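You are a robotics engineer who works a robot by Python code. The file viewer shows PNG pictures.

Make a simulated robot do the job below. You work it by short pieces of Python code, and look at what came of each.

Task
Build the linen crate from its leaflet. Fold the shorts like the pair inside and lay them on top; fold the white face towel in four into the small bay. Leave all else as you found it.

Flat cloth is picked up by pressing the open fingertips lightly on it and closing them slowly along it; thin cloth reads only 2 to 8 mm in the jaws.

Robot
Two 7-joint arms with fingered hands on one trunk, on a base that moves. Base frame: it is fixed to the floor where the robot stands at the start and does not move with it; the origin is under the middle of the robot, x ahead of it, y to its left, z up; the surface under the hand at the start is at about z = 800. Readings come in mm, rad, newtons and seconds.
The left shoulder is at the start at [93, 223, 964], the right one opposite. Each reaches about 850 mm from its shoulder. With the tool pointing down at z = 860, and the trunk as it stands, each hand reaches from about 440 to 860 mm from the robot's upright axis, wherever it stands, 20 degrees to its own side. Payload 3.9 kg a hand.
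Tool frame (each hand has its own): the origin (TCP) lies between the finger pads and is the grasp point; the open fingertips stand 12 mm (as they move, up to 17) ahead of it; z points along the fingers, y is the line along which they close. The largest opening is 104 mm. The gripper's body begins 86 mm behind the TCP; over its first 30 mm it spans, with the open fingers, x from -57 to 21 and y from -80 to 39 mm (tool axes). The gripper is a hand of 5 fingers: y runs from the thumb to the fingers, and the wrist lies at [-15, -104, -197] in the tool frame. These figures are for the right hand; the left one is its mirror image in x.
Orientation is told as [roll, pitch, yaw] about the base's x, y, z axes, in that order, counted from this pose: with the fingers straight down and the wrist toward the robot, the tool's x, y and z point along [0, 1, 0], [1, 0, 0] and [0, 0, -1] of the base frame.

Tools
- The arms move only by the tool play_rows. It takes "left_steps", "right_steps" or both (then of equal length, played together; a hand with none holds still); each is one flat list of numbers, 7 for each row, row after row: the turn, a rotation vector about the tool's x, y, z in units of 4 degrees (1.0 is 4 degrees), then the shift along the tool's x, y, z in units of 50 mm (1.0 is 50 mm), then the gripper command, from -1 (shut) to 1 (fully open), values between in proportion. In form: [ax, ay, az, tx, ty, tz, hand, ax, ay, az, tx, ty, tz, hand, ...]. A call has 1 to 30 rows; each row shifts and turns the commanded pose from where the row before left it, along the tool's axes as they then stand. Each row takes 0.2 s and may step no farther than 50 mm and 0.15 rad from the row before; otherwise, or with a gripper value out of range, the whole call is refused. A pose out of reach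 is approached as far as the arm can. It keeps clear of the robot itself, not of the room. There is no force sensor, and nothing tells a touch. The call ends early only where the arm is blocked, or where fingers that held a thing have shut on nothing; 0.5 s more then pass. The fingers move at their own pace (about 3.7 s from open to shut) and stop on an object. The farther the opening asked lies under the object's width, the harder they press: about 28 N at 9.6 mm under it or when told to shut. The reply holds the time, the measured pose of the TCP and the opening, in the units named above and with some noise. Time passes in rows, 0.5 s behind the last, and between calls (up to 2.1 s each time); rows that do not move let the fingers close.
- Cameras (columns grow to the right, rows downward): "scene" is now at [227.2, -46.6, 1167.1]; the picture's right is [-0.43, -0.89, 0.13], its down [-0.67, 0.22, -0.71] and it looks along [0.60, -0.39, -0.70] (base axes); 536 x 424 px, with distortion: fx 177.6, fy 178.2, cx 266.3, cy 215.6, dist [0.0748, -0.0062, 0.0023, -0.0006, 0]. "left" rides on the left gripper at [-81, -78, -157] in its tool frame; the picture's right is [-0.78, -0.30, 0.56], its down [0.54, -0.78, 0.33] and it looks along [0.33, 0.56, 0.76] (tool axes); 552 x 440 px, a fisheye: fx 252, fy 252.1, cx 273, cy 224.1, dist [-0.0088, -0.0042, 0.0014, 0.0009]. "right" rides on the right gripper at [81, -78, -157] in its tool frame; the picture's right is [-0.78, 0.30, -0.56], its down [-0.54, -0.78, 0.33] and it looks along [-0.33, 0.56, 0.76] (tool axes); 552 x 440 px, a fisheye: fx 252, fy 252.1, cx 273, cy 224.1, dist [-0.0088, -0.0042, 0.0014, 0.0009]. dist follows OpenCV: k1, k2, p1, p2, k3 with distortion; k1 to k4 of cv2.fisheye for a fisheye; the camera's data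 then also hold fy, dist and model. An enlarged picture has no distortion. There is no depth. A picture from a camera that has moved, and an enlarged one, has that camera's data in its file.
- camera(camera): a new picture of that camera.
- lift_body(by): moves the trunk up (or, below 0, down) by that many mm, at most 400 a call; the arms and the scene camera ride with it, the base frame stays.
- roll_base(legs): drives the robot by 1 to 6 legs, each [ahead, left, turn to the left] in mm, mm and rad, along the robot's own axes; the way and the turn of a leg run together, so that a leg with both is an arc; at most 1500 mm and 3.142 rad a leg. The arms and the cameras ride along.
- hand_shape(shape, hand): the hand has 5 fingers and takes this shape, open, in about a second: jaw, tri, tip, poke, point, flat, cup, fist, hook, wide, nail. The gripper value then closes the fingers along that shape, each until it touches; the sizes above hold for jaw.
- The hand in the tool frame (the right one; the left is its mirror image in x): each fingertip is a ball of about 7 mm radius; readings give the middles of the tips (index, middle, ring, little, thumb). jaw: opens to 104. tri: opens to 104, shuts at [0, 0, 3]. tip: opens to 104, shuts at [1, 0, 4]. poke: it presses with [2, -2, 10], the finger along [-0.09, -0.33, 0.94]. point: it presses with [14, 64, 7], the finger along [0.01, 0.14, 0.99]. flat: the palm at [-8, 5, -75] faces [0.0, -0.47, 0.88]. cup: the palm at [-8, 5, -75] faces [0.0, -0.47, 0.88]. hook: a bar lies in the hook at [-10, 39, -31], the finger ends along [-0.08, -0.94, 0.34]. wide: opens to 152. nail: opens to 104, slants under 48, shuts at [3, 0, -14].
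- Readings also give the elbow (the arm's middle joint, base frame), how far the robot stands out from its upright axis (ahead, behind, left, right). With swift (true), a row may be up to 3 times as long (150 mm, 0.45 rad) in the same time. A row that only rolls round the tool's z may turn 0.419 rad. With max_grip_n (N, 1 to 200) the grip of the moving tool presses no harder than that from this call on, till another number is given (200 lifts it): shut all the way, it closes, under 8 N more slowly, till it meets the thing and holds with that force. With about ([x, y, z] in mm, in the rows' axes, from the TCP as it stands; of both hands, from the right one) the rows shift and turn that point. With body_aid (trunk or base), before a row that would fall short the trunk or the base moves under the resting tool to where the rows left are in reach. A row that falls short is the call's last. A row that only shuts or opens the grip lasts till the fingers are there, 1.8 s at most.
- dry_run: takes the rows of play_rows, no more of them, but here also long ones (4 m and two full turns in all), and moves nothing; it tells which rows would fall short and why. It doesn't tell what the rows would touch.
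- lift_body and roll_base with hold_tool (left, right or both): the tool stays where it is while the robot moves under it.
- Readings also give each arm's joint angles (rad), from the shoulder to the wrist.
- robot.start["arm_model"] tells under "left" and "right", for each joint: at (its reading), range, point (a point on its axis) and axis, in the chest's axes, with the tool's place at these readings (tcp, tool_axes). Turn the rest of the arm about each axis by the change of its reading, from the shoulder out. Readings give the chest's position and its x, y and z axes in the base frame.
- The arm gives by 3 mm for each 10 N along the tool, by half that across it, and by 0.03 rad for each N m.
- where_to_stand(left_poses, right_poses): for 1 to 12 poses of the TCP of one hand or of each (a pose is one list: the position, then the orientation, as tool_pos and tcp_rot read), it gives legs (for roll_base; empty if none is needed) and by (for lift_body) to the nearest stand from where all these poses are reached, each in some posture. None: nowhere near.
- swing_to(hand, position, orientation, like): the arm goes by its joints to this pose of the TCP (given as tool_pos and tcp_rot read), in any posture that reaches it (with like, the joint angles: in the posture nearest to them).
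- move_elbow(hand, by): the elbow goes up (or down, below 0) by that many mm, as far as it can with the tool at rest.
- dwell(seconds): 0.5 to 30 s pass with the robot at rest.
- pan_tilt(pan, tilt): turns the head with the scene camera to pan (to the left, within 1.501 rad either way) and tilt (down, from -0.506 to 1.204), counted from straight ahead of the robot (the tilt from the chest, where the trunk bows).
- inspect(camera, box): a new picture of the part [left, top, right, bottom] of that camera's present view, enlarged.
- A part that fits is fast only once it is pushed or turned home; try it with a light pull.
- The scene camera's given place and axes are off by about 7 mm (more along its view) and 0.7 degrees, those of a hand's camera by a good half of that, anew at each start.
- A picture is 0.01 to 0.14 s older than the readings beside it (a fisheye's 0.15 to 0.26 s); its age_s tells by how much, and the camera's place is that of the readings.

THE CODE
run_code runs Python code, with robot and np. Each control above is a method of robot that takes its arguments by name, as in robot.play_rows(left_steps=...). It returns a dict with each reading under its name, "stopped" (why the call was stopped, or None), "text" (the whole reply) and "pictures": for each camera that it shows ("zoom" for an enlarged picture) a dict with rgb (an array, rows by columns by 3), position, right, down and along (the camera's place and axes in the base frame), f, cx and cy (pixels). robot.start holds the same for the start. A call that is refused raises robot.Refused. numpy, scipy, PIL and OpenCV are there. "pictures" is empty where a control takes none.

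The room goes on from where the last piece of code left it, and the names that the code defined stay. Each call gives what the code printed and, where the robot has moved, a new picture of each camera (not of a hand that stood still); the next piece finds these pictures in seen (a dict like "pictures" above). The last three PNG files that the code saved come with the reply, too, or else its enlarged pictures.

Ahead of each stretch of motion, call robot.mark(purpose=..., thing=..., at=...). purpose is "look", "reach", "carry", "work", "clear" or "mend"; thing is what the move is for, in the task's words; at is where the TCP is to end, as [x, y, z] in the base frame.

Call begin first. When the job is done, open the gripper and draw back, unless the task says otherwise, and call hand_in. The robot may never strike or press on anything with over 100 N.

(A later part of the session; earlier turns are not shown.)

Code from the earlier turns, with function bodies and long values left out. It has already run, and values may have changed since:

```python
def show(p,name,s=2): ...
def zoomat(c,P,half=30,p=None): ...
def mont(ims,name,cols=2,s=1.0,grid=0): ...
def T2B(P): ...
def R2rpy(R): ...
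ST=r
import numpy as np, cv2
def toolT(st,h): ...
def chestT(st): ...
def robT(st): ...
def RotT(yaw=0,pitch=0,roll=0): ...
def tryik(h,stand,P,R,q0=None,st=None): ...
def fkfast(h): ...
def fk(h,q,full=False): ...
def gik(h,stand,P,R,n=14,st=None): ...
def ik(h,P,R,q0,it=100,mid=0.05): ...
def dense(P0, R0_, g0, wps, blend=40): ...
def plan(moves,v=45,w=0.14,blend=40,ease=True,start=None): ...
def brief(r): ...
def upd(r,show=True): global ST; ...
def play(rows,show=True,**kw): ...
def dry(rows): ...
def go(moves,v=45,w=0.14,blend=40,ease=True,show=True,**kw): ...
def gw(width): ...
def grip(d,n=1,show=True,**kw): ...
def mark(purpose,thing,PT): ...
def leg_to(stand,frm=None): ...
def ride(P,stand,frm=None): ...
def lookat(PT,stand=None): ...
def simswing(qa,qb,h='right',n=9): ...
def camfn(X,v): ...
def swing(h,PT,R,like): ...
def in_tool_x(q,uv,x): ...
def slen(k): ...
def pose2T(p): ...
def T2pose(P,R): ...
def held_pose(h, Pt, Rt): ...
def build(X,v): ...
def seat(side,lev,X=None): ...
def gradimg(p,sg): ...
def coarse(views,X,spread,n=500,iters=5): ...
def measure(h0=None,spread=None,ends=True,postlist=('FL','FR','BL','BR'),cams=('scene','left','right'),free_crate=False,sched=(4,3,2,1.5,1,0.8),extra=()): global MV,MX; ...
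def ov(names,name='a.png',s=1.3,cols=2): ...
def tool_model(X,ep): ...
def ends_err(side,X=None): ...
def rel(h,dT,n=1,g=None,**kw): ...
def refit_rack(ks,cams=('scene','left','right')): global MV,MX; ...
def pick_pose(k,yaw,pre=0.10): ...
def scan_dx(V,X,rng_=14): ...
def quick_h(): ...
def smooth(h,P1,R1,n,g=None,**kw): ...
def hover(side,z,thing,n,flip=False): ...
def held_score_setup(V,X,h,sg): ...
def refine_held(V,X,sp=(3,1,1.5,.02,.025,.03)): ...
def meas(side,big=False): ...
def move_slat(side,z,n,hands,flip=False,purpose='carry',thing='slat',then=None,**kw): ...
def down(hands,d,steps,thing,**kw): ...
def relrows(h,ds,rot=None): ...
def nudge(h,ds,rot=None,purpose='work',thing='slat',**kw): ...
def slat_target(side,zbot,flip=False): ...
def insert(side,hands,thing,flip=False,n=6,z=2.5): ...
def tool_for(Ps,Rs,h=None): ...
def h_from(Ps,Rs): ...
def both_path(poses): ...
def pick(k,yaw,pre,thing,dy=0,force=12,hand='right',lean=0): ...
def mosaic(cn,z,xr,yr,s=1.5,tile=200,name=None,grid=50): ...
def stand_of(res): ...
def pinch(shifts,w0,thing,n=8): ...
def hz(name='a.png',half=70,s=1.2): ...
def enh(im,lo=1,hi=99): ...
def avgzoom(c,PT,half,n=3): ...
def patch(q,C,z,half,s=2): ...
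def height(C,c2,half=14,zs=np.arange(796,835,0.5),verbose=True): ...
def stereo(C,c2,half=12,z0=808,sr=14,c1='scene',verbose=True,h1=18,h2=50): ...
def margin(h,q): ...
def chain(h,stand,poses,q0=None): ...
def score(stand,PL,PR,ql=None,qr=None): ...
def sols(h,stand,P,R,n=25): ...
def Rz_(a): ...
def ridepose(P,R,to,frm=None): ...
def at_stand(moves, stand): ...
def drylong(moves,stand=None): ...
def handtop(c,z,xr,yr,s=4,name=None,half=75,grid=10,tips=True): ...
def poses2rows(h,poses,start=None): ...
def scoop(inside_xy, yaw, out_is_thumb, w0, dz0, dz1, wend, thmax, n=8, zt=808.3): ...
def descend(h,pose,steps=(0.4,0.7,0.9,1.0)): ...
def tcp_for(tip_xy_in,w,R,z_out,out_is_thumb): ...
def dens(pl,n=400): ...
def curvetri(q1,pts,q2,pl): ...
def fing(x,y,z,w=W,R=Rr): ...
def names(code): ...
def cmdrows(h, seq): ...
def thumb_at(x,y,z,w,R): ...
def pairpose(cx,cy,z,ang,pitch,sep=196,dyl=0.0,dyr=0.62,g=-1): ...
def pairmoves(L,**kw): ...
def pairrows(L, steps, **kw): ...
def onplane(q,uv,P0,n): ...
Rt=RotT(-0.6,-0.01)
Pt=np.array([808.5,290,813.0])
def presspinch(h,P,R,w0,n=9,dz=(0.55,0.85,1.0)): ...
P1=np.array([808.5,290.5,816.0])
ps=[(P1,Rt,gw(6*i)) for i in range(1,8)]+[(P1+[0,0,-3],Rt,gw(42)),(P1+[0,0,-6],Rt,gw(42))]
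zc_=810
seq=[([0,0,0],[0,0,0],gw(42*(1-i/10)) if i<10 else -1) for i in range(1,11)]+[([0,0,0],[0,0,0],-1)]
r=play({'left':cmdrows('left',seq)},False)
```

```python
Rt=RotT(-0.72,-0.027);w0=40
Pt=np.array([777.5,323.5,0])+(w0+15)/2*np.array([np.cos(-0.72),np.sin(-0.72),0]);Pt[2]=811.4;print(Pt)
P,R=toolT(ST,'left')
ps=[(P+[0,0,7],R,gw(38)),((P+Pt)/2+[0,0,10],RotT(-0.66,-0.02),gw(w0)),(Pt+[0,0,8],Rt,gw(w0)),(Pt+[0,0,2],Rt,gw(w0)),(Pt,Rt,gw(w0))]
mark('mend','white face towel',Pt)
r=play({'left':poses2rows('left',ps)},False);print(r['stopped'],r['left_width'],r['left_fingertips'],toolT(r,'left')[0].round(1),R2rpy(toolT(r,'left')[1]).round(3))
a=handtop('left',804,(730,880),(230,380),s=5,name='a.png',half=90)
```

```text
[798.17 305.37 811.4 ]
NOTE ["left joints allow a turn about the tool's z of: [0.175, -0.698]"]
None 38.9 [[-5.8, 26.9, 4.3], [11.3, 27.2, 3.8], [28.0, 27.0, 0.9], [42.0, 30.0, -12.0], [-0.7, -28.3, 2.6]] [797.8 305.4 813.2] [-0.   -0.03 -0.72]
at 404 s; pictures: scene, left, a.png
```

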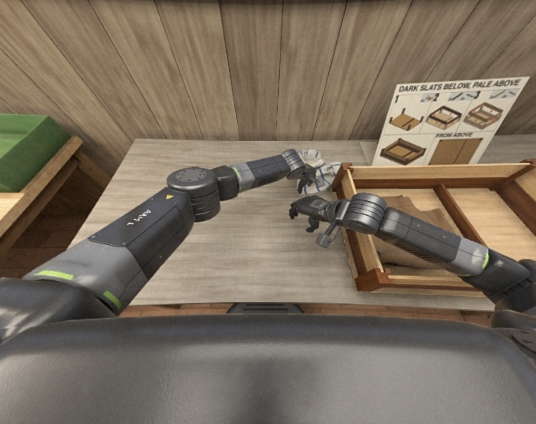

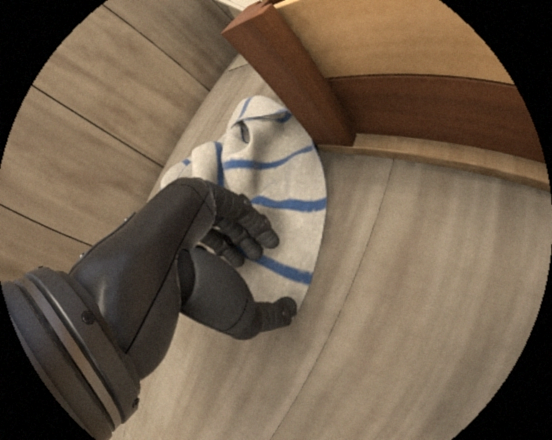

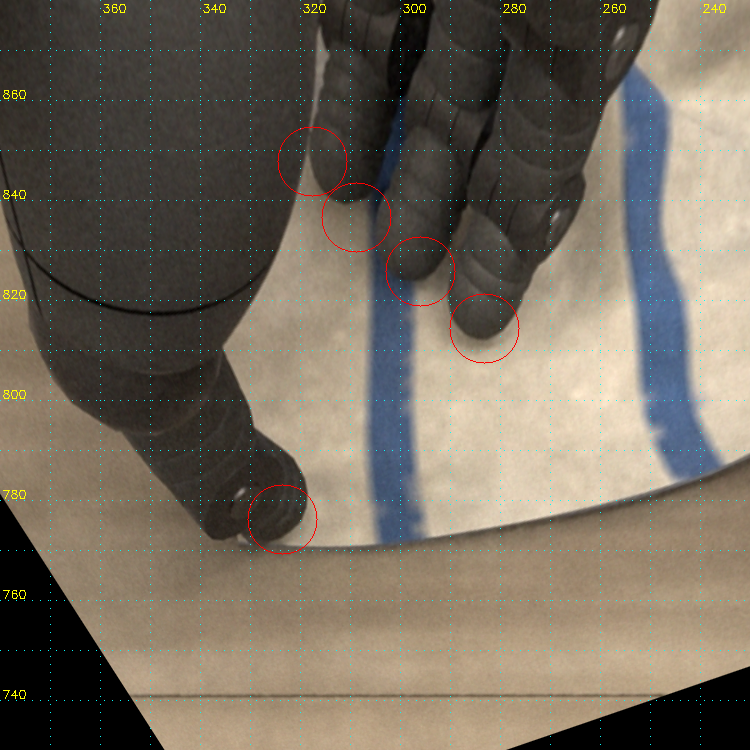

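```python
u=np.array([np.cos(-0.72),np.sin(-0.72),0])
seq=[([0,0,0],u*0.6,gw(40*(1-i/9)) if i<9 else -1) for i in range(1,10)]+[([0,0,0],[0,0,0],-1)]
mark('work','white face towel',Pt+u*5)
r=play({'left':cmdrows('left',seq)},False);print(r['stopped'],r['left_width'],r['left_fingertips'],toolT(r,'left')[0].round(1))
show(zoomat('left',T2B(Pt),60),'a.png',1.3)
```

```text
NOTE ["left joints allow a turn about the tool's z of: [0.175, -0.698]"]
None 4.8 [[-3.9, 10.5, 3.6], [11.6, 8.5, 3.5], [28.0, 4.5, 0.0], [43.2, 5.9, -12.0], [-1.5, -3.1, 0.4]] [802.  301.5 812. ]
at 407 s; pictures: scene, left, a.png
```

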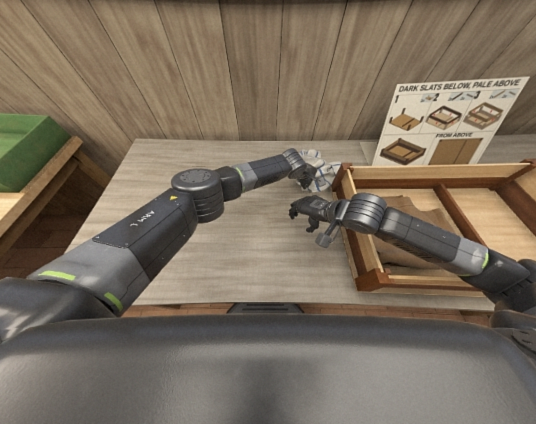

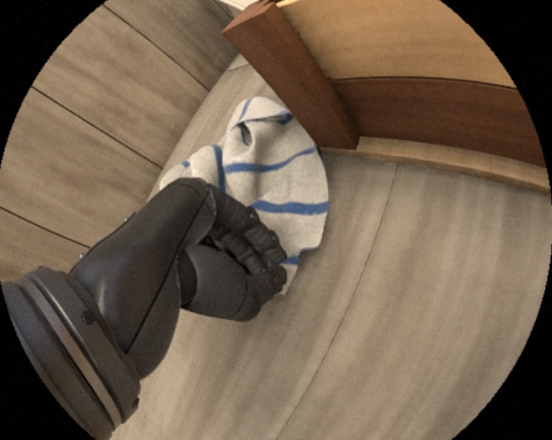

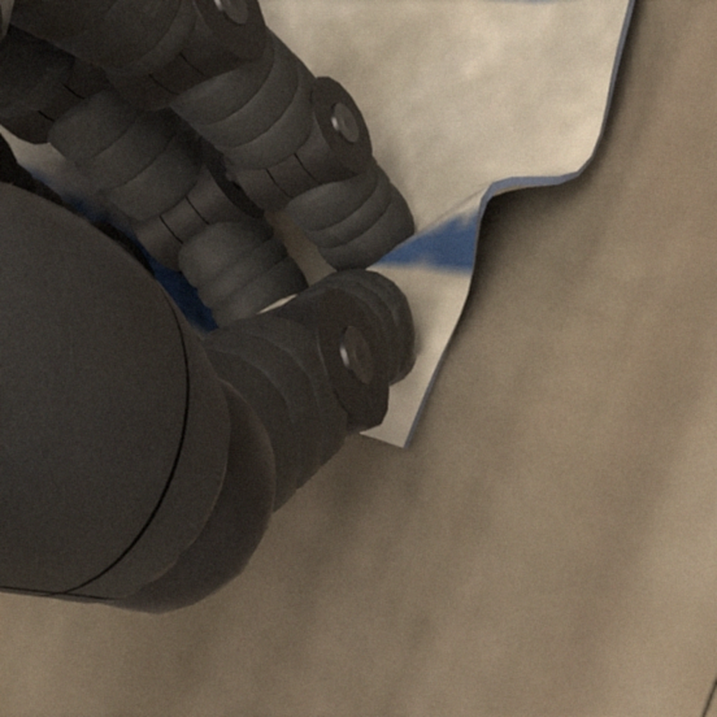

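```python
mv={'left':[([795,312,845],RotT(-0.75,-0.15),-1),([740,440,880],RotT(-0.9,-0.3),-1),([630,760,880],RotT(-1.0,-0.3),-1)]}
rows,_=plan(mv,v=26,blend=40);d=dry(rows)
mark('work','white face towel',[630,760,880]);r=play(rows)
print(r['left_fingertips'])
m=mosaic('scene',810,(540,1040),(220,820),1.8,200,'b.png')
mont([zoomat('left',T2B([720,560,820]),110),zoomat('right',T2B([740,540,820]),100)],'a.png',cols=2,s=1.3)
```

```text
DRY 22 every row is in reach
left fingertips at the last pose, as now bent (base frame): [[855.0, 485.0, 879.0], [868.0, 491.0, 880.0], [883.0, 498.0, 882.0], [897.0, 503.0, 894.0], [854.0, 499.0, 879.0]]
NOTE ["left joints allow a turn about the tool's z of: [4.887, -0.175]"]
t=413.1 stop=None rob=[234.632, 472.225, 0.002]
 l P=[630.6, 760.8, 880.8] rpy=[-0.004, -0.297, -0.994] w=4.2 q=[1.96, 1.31, -2.57, 1.86, -0.21, 0.36, 1.4] el=[341.0, 1008.0, 1222.0]
 r P=[589.7, 351.9, 880.6] rpy=[-0.003, -0.101, 0.752] w=51.0 q=[0.56, 0.94, -0.93, 2.3, 0.7, -1.03, 0.43] el=[363.0, -7.0, 1033.0]
[[-0.6, 10.3, 4.1], [12.2, 6.9, 2.9], [28.0, 4.5, 0.0], [43.0, 5.3, -11.9], [-0.3, -3.1, -0.4]]
at 413 s; pictures: scene, left, b.png, a.png
```

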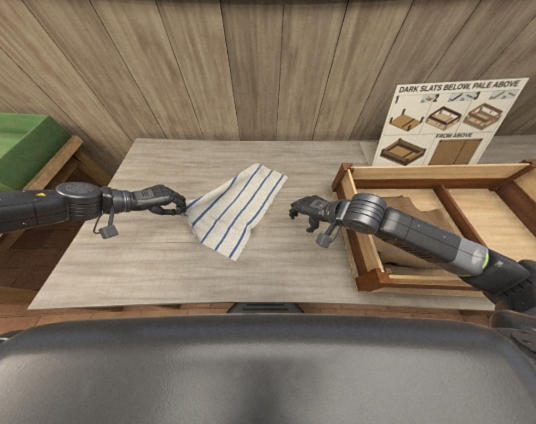

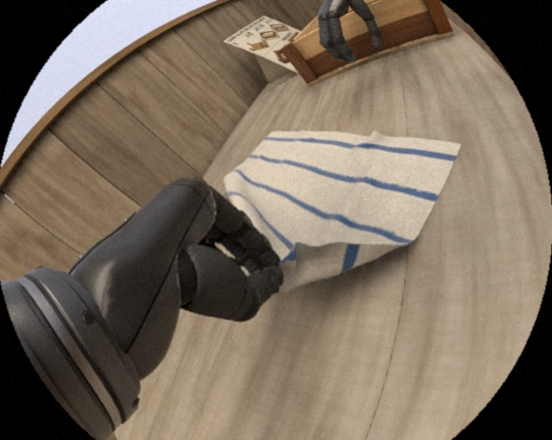

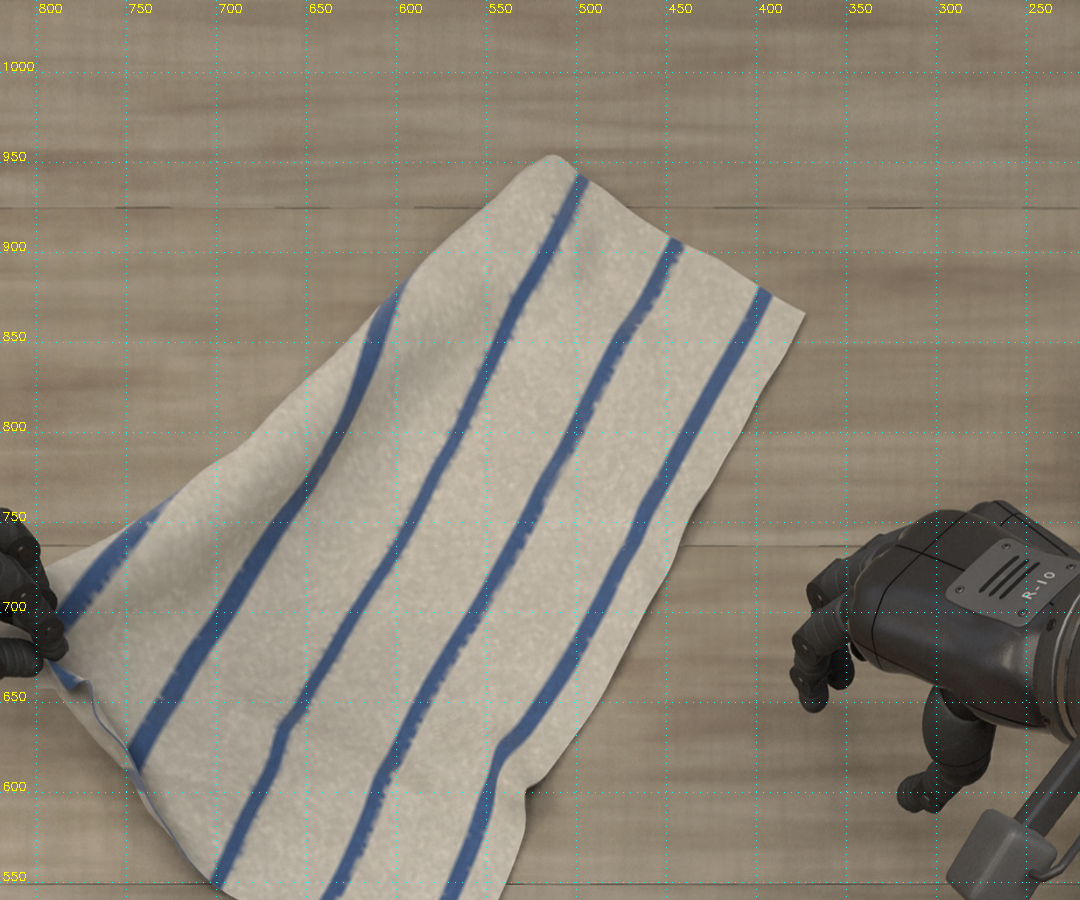

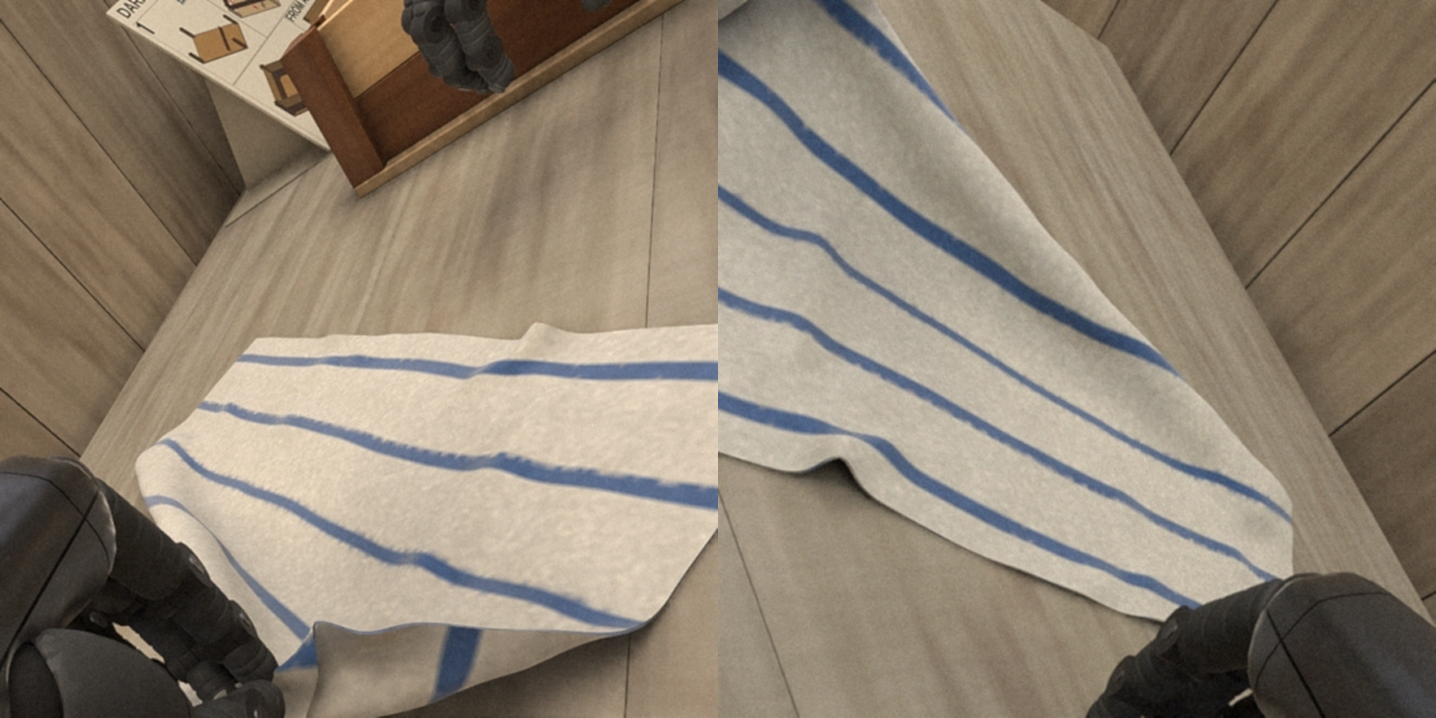

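```python
m=mosaic('scene',804,(420,1000),(330,850),1.7,200,'b.png')
```

```text
at 413 s; pictures: b.png
```

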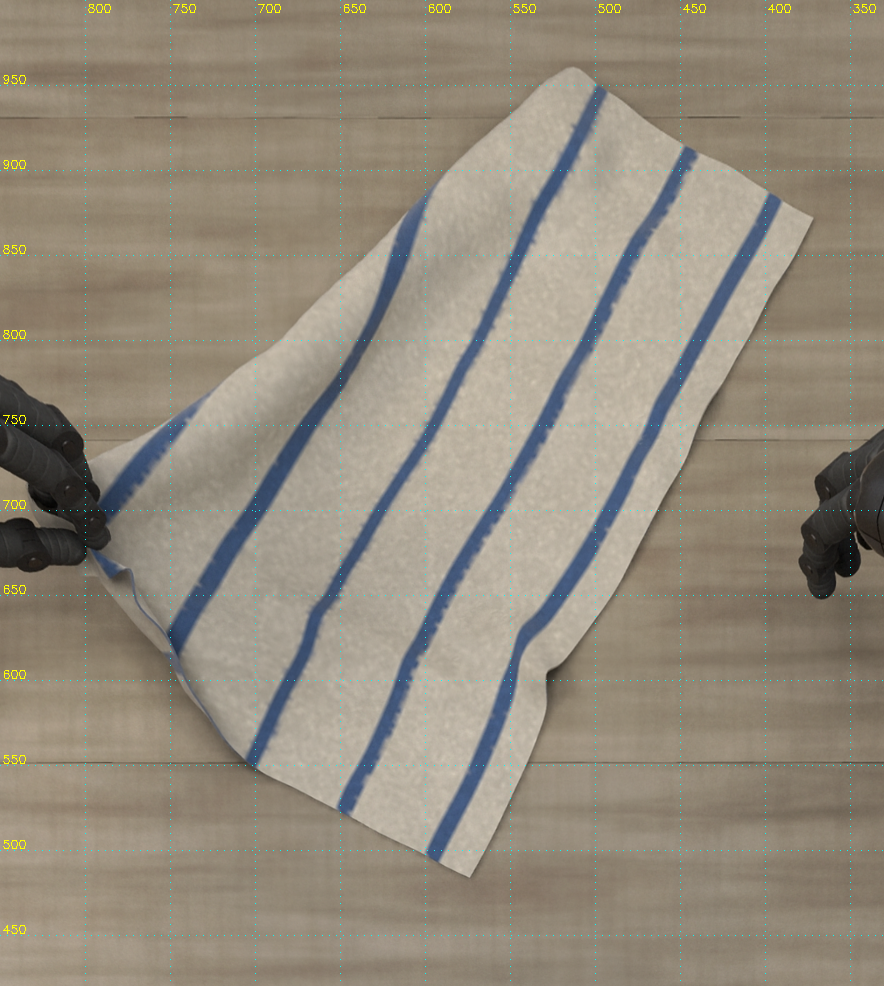

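```python
S_=(100,610,0)
Rt=RotT(0.35,-0.027);w0=40;u=np.array([np.cos(0.35),np.sin(0.35),0]);Pt=np.array([484,573,0])+u*(12+(w0+15)/2);Pt[2]=812;print(Pt)
PL=[([520,730,1270],RotT(-0.7,-0.7)),([740,730,1050],RotT(-0.7,-0.3)),([560,730,825],RotT(-0.7,-0.3))]
PR=[(Pt,Rt),([520,490,1270],RotT(0.7,-0.7)),([740,490,1050],RotT(0.7,-0.3)),([560,490,825],RotT(0.7,-0.3))]
bad,m_,e,a,b=score(np.array(S_,float),PL,PR,[1.3,1.0,-2.1,2.0,-0.4,-0.5,1.5]);print(round(bad,1),round(m_,2),round(e,2))
mark('reach','white face towel',Pt)
r=upd(robot.roll_base(legs=[[float(v) for v in np.ravel(leg_to(S_))]],hold_tool='left'),False);print(robT(ST),toolT(ST,'left')[0],r['stopped'])
r=go({'right':[(Pt+[-5,-10,50],Rt,gw(w0)),(Pt+[0,0,22],Rt,gw(w0))]},v=24,blend=25)
a=handtop('right',804,(450,580),(520,650),s=5,name='a.png')
```

```text
[521.11 586.54 812.  ]
0.0 0.25 1.34
[ 93.97 609.63  -0.  ] [631.02 758.55 880.7 ] None
NOTE ["right joints allow a turn about the tool's z of: [1.047, -3.84]"]
t=420.2 stop=None rob=[94.097, 609.566, -0.004]
 l P=[631.1, 759.4, 880.4] rpy=[0.002, -0.3, -0.998] w=4.2 q=[1.69, 0.77, -2.27, 1.55, 0.03, 0.22, 1.48] el=[358.0, 1047.0, 1215.0]
 r P=[522.0, 586.0, 834.4] rpy=[0.0, -0.028, 0.352] w=40.1 q=[0.62, 0.41, -1.03, 1.96, 0.27, -1.39, 0.78] el=[294.0, 269.0, 955.0]
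at 420 s; pictures: scene, right, a.png
```

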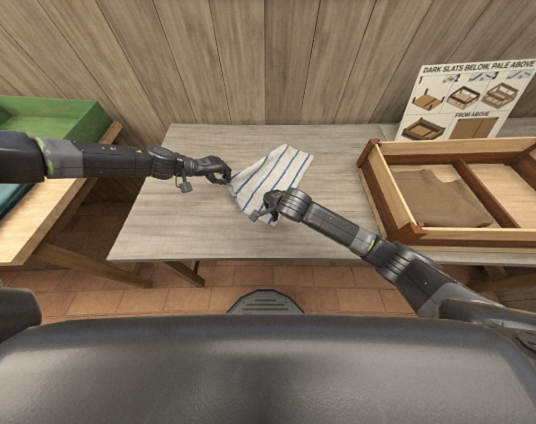

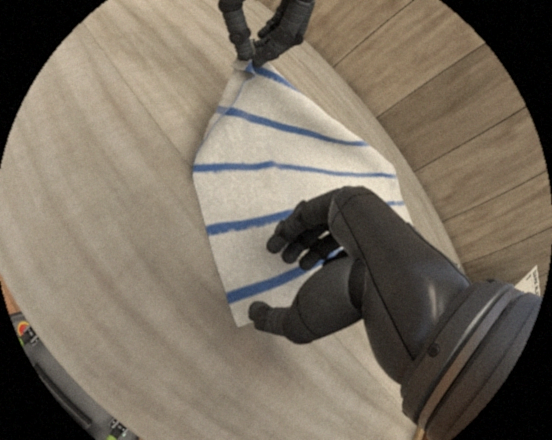

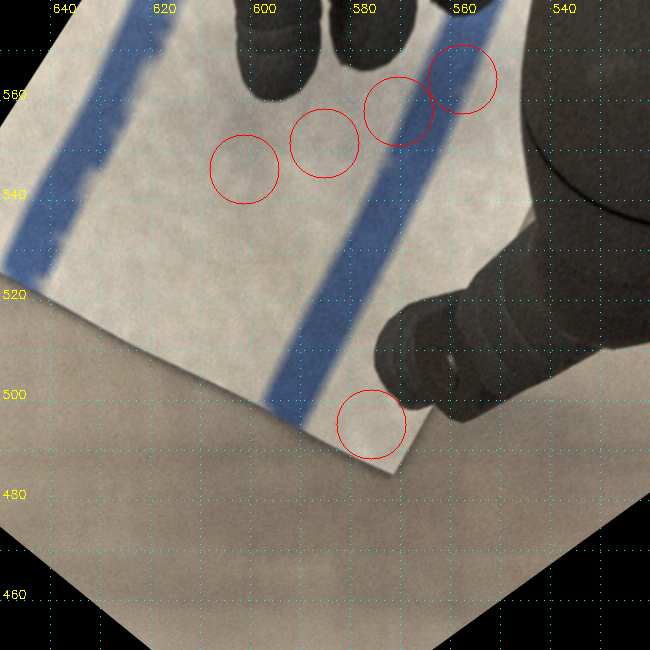

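```python
def touchdown(hs,want=1.7):
    # hs: {hand:(P,R,w)}; goes down, and trims the depth once if the contact is too light
    rows={}
    for h,(P,R,w) in hs.items():
        P0,_=toolT(ST,h);rows[h]=poses2rows(h,[(P0+(np.array(P)-P0)*s,R,gw(w)) for s in(0.5,0.85,1.0)])
    r=play(rows,False);zc={h:hs[h][0][2] for h in hs}
    for k in range(2):
        over={h:toolT(r,h)[0][2]-zc[h] for h in hs};print('over',{h:round(o,1) for h,o in over.items()})
        if all(o>want-0.6 for o in over.values()): break
        dz={h:-(want-o+ (0.5 if o<0.4 else 0)) if o<=want-0.6 else 0 for h,o in over.items()}
        r=play({h:cmdrows(h,[([0,0,0],[0,0,dz[h]],gw(hs[h][2]))]) for h in hs},False)
        for h in hs: zc[h]+=dz[h]
    return r
def closeon(hs,n=9):
    # hs: {hand:(w0,total shift)}
    r=play({h:cmdrows(h,[([0,0,0],np.array(d)/n,gw(w*(1-i/n)) if i<n else -1) for i in range(1,n+1)]+[([0,0,0],[0,0,0],-1)]) for h,(w,d) in hs.items()},False)
    for h in hs: print(h,r['stopped'],r[h+'_width'],r[h+'_fingertips'],toolT(r,h)[0].round(1))
    return r
mark('work','white face towel',Pt)
r=touchdown({'right':(Pt+[0.5,0,0.2],Rt,w0)})
r=closeon({'right':(w0,u*5)})
show(zoomat('right',T2B(Pt),60),'a.png',1.3)
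```

```text
NOTE ["right joints allow a turn about the tool's z of: [1.222, -3.84]"]
over {'right': np.float64(1.4)}
NOTE ["right joints allow a turn about the tool's z of: [1.222, -3.665]"]
right None 0.0 [[7.4, 4.5, 4.8], [-7.6, 0.8, 4.4], [-27.0, 0.2, 1.1], [-42.8, 2.9, -12.2], [0.5, 0.9, 2.6]] [526.6 588.4 812.7]
at 431 s; pictures: scene, right, a.png
```

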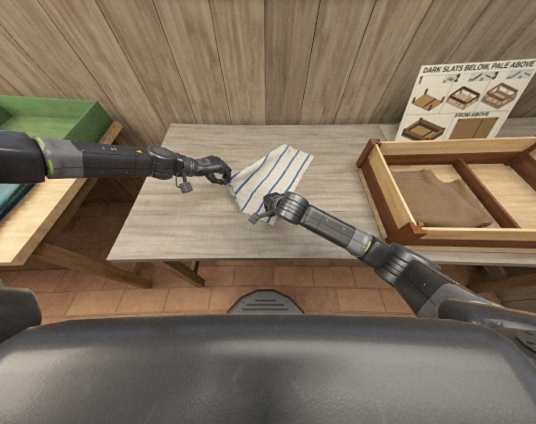

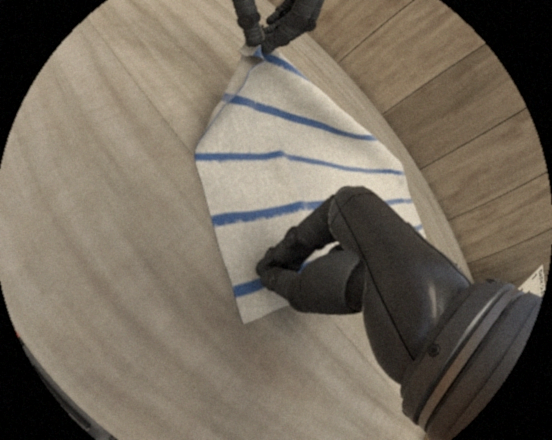

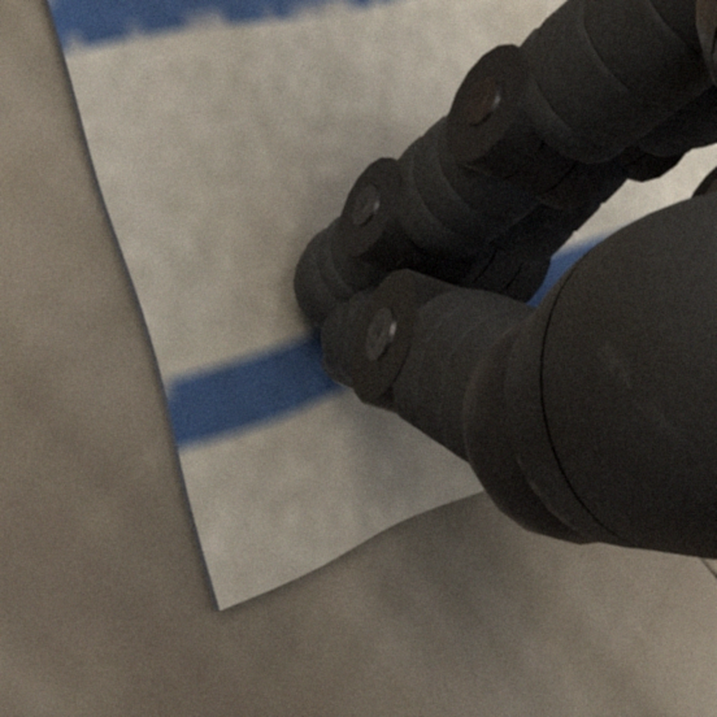

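```python
a=handtop('right',804,(450,580),(520,650),s=5,name='a.png')
m=mosaic('scene',804,(420,1000),(330,850),1.3,200,'b.png')
```

```text
at 436 s; pictures: a.png, b.png
```

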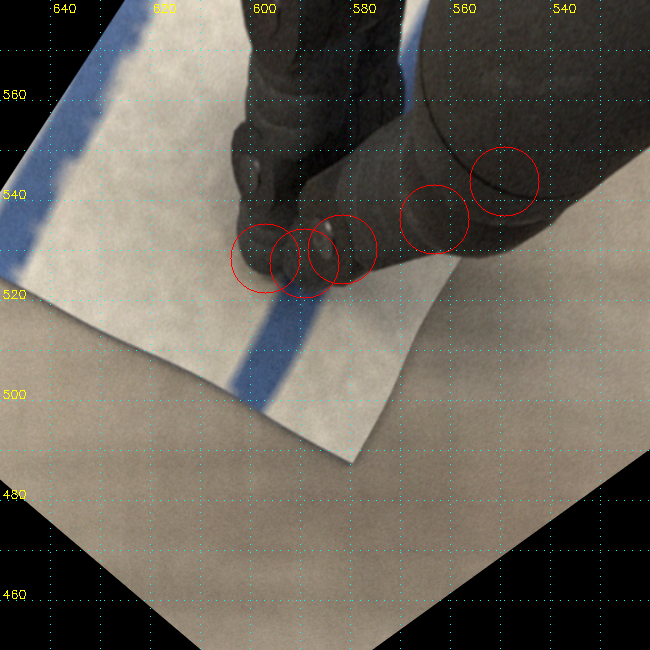

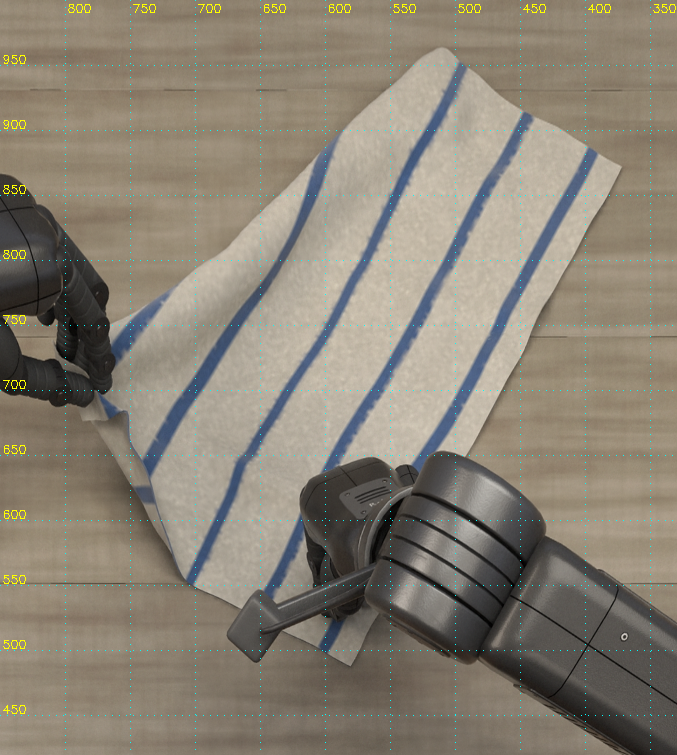

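```python
Rt=RotT(0.33,-0.012);w0=50;u=np.array([np.cos(0.33),np.sin(0.33),0]);Pt=np.array([487,579.5,0])+u*(11+(w0+15)/2);Pt[2]=811.5;print(Pt)
P,R=toolT(ST,'right')
ps=[(P+(Pt-P)*min(i/6,1)+[0,0,min(i*4,7)],Rt,gw(min(6*i,w0))) for i in range(1,10)]+[(Pt+[0,0,3],Rt,gw(w0)),(Pt,Rt,gw(w0))]
mark('mend','white face towel',Pt)
r=play({'right':poses2rows('right',ps)},False);print(toolT(r,'right')[0].round(1),r['right_width'],r['right_fingertips'])
z1=zoomat('right',T2B(Pt),60)
r=play({'right':cmdrows('right',[([0,0,0],u*0.4,gw(w)) for w in(46,42,38,34)])},False);print(r['stopped'],toolT(r,'right')[0].round(1),r['right_width'],r['right_fingertips'])
mont([z1,zoomat('right',T2B(Pt),60)],'a.png',cols=2,s=1.3)
```

```text
[528.15 593.6  811.5 ]
NOTE ["right joints allow a turn about the tool's z of: [1.222, -3.665]"]
[527.8 593.5 812.7] 49.6 [[6.5, 32.7, 4.0], [-11.4, 32.0, 3.7], [-27.6, 31.8, 1.1], [-43.0, 34.5, -11.9], [-0.2, -33.7, 3.3]]
NOTE ["right joints allow a turn about the tool's z of: [1.222, -3.665]", 'stopped in row 4 (right hand): the held thing left the tool; the commanded pose is now the measured one']
stopped in row 4 (right hand): the held thing left the tool; the commanded pose is now the measured one [529.9 594.2 813. ] 36.8 [[5.9, 28.1, 4.0], [-10.1, 25.6, 4.4], [-28.1, 24.7, 0.9], [-42.3, 25.9, -11.6], [-0.1, -27.3, 3.1]]
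at 443 s; pictures: scene, right, a.png
```

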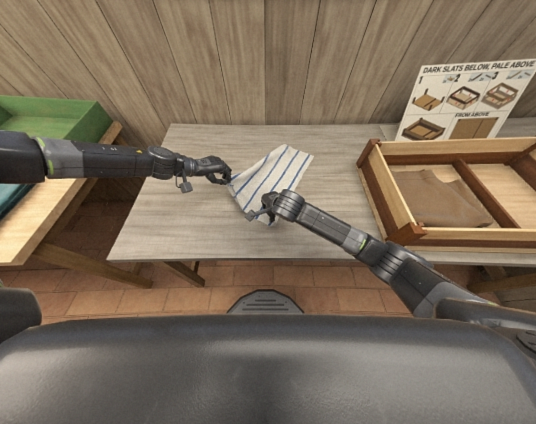

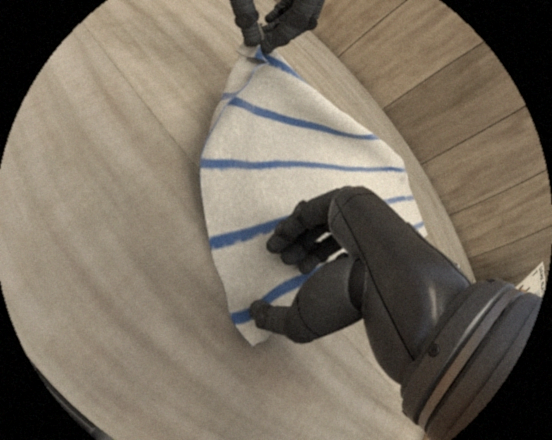

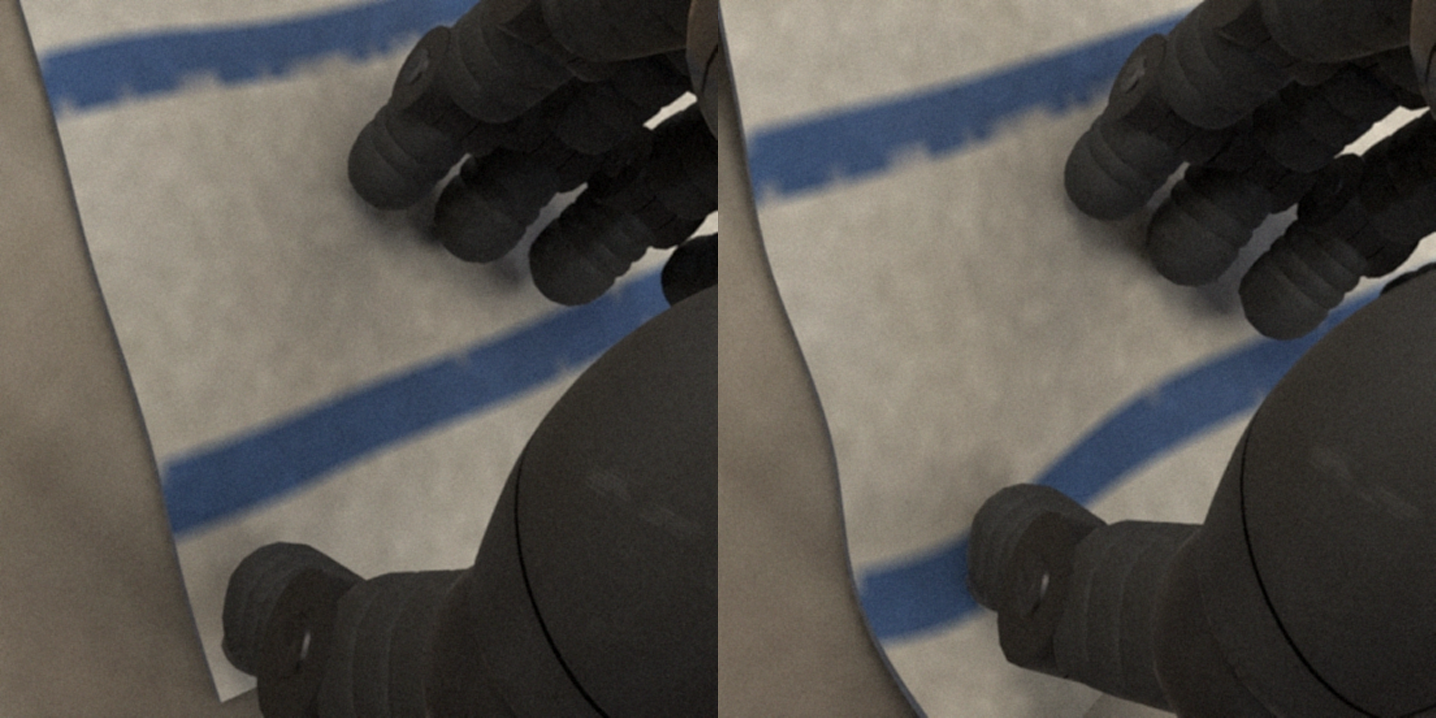

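```python
a=handtop('right',804,(440,580),(510,650),s=5,name='a.png',half=90)
```

```text
at 443 s; pictures: a.png
```

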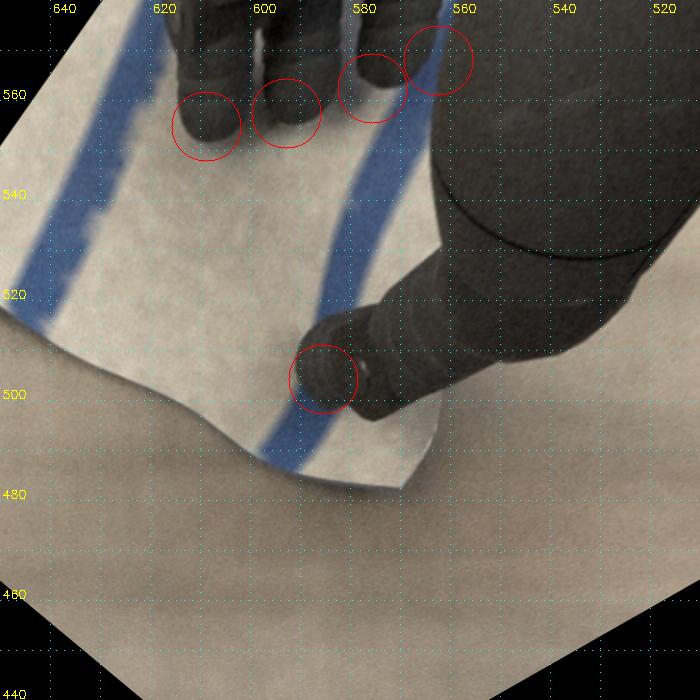

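```python
Rt=RotT(0.33,-0.02);w0=42;Pt=np.array([479,568,0])+u*(10+(w0+15)/2);Pt[2]=811.3
P,R=toolT(ST,'right')
ps=[(P+[0,0,8],R,gw(40)),((P+Pt)/2+[0,0,11],Rt,gw(w0)),(Pt+[0,0,10],Rt,gw(w0))]
mark('mend','white face towel',Pt)
r=play({'right':poses2rows('right',ps)},False)
a=handtop('right',804,(440,580),(510,650),s=5,name='a.png',half=90)
```

```text
NOTE ["right joints allow a turn about the tool's z of: [1.047, -3.84]"]
at 444 s; pictures: scene, right, a.png
```

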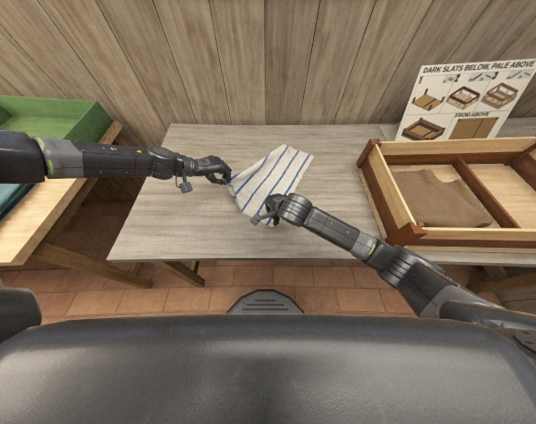

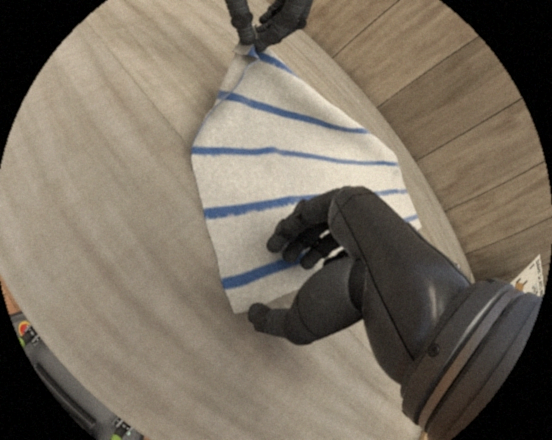

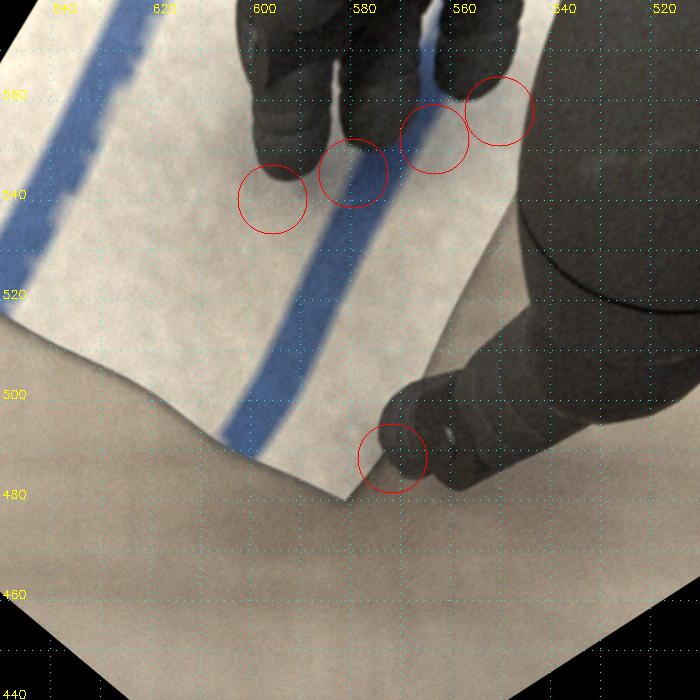

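```python
Pt=np.array([480,581,0])+u*(12+(w0+15)/2);Pt[2]=811.2
ps=[(Pt+[0,-3,8],Rt,gw(w0)),(Pt+[0,0,3],Rt,gw(w0)),(Pt,Rt,gw(w0)),(Pt,Rt,gw(w0))]+[(Pt+u*0.4*i,Rt,-1) for i in range(1,10)]
mark('work','white face towel',Pt)
r=play({'right':poses2rows('right',ps)},False);print(r['stopped'],toolT(r,'right')[0].round(1),r['right_width'],r['right_fingertips'])
show(zoomat('right',T2B(Pt),60),'a.png',1.3)
```

```text
NOTE ["right joints allow a turn about the tool's z of: [1.222, -3.84]"]
None [520.6 595.2 812.5] 0.0 [[7.6, 3.4, 4.2], [-9.8, -2.5, 3.6], [-28.1, -0.4, 0.2], [-43.2, 2.0, -11.4], [-0.1, 0.2, 2.9]]
at 449 s; pictures: scene, right, a.png
```

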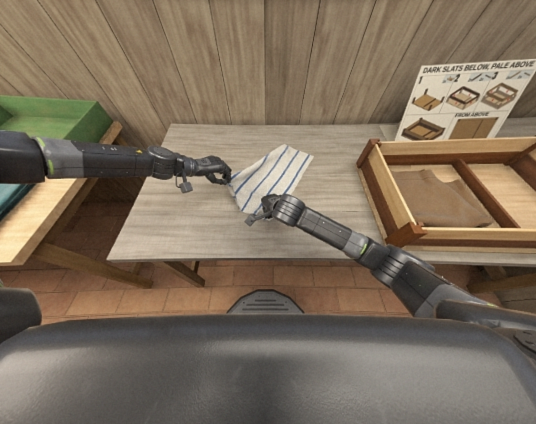

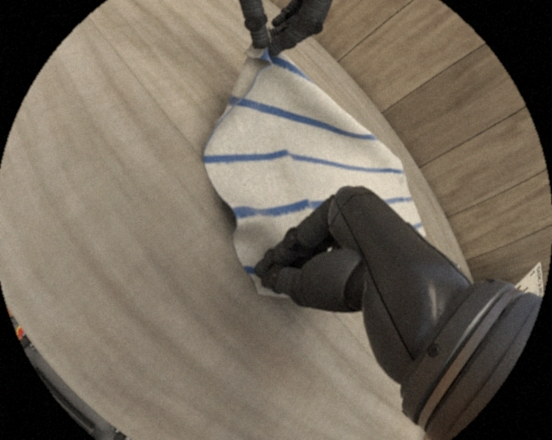

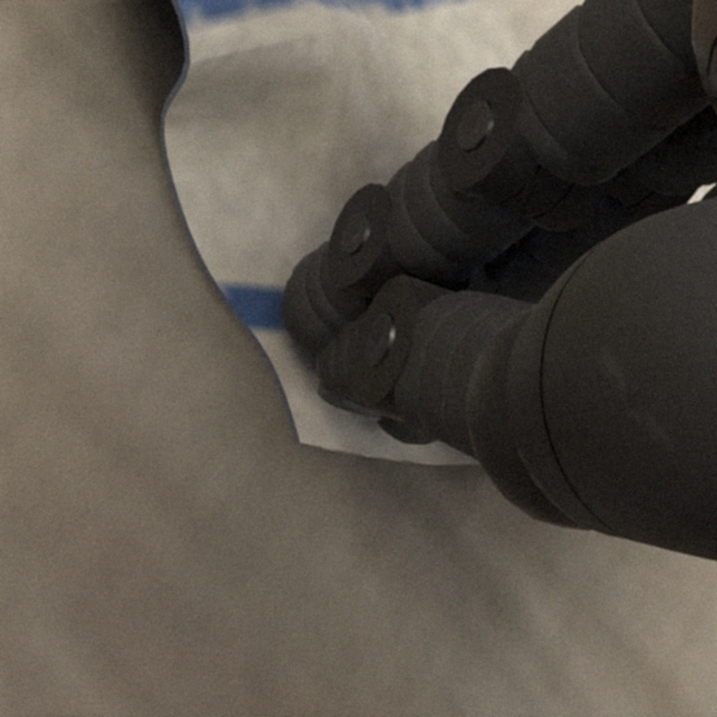

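```python
Rt=RotT(0.33,-0.03);w0=80
P,R=toolT(ST,'right');Pt=np.array([486,584,0])+u*(12+(w0+15)/2);Pt[2]=811.3
ps=[(P+(Pt-P)*min(i/12,1)+[0,0,min(i*8,22)-max(0,i-12)*2],Rt,gw(w0)) for i in range(1,15)]
mark('mend','white face towel',Pt)
r=play({'right':poses2rows('right',ps)},False);print(r['right_width'],r['right_fingertips'])
a=handtop('right',804,(450,610),(520,680),s=4.5,name='a.png',half=100)
```

```text
NOTE ["right joints allow a turn about the tool's z of: [1.222, -3.665]"]
79.4 [[5.8, 46.7, 4.2], [-11.1, 46.9, 4.0], [-28.3, 46.5, -0.3], [-43.7, 47.6, -15.0], [0.6, -48.4, 3.6]]
at 452 s; pictures: scene, right, a.png
```

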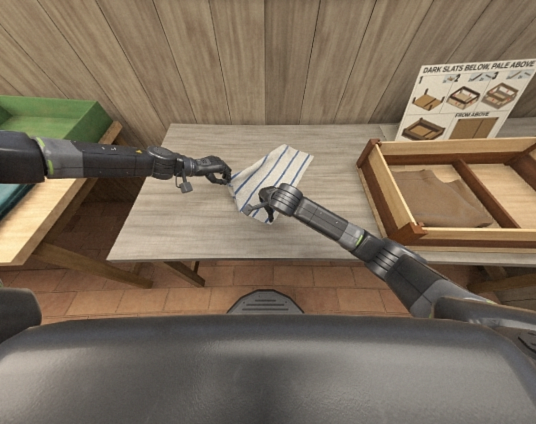

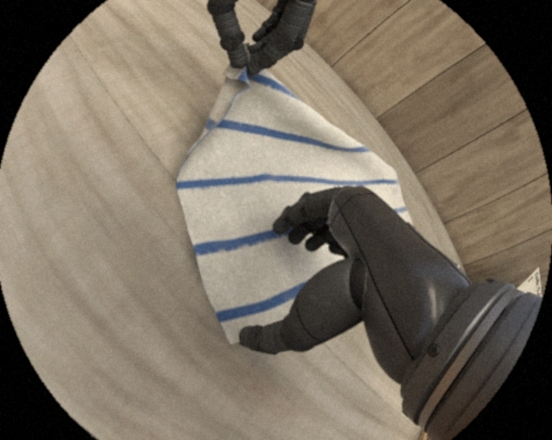

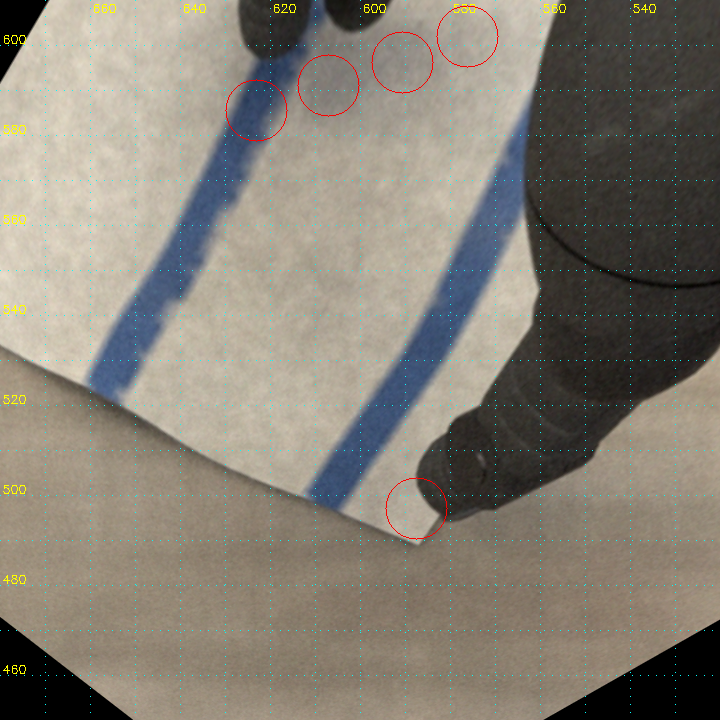

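```python
Rt=RotT(0.3,-0.021);u=np.array([np.cos(0.3),np.sin(0.3),0]);Pt=np.array([489,587,0])+u*(12+(w0+16)/2);Pt[2]=811.3
ps=[(Pt+[0,0,9],Rt,gw(w0)),(Pt+[0,0,3],Rt,gw(w0)),(Pt,Rt,gw(w0)),(Pt,Rt,gw(w0))]+[(Pt-u*max(0,i-6)*0.7-u*0.1*i,Rt,-1) for i in range(1,17)]
mark('work','white face towel',Pt)
r=play({'right':poses2rows('right',ps)},False);print(r['stopped'],toolT(r,'right')[0].round(1),r['right_width'],r['right_fingertips'])
mont([zoomat('right',T2B(Pt),70),zoomat('left',T2B(Pt),50)],'a.png',cols=2,s=1.3)
```

```text
NOTE ["right joints allow a turn about the tool's z of: [1.222, -3.665]"]
None [540.  604.  813.2] 0.0 [[6.1, 0.9, 4.2], [-9.3, -1.2, 4.6], [-27.8, -0.2, -0.4], [-41.6, 2.4, -12.3], [-0.7, -12.2, 2.8]]
at 460 s; pictures: scene, right, a.png
```

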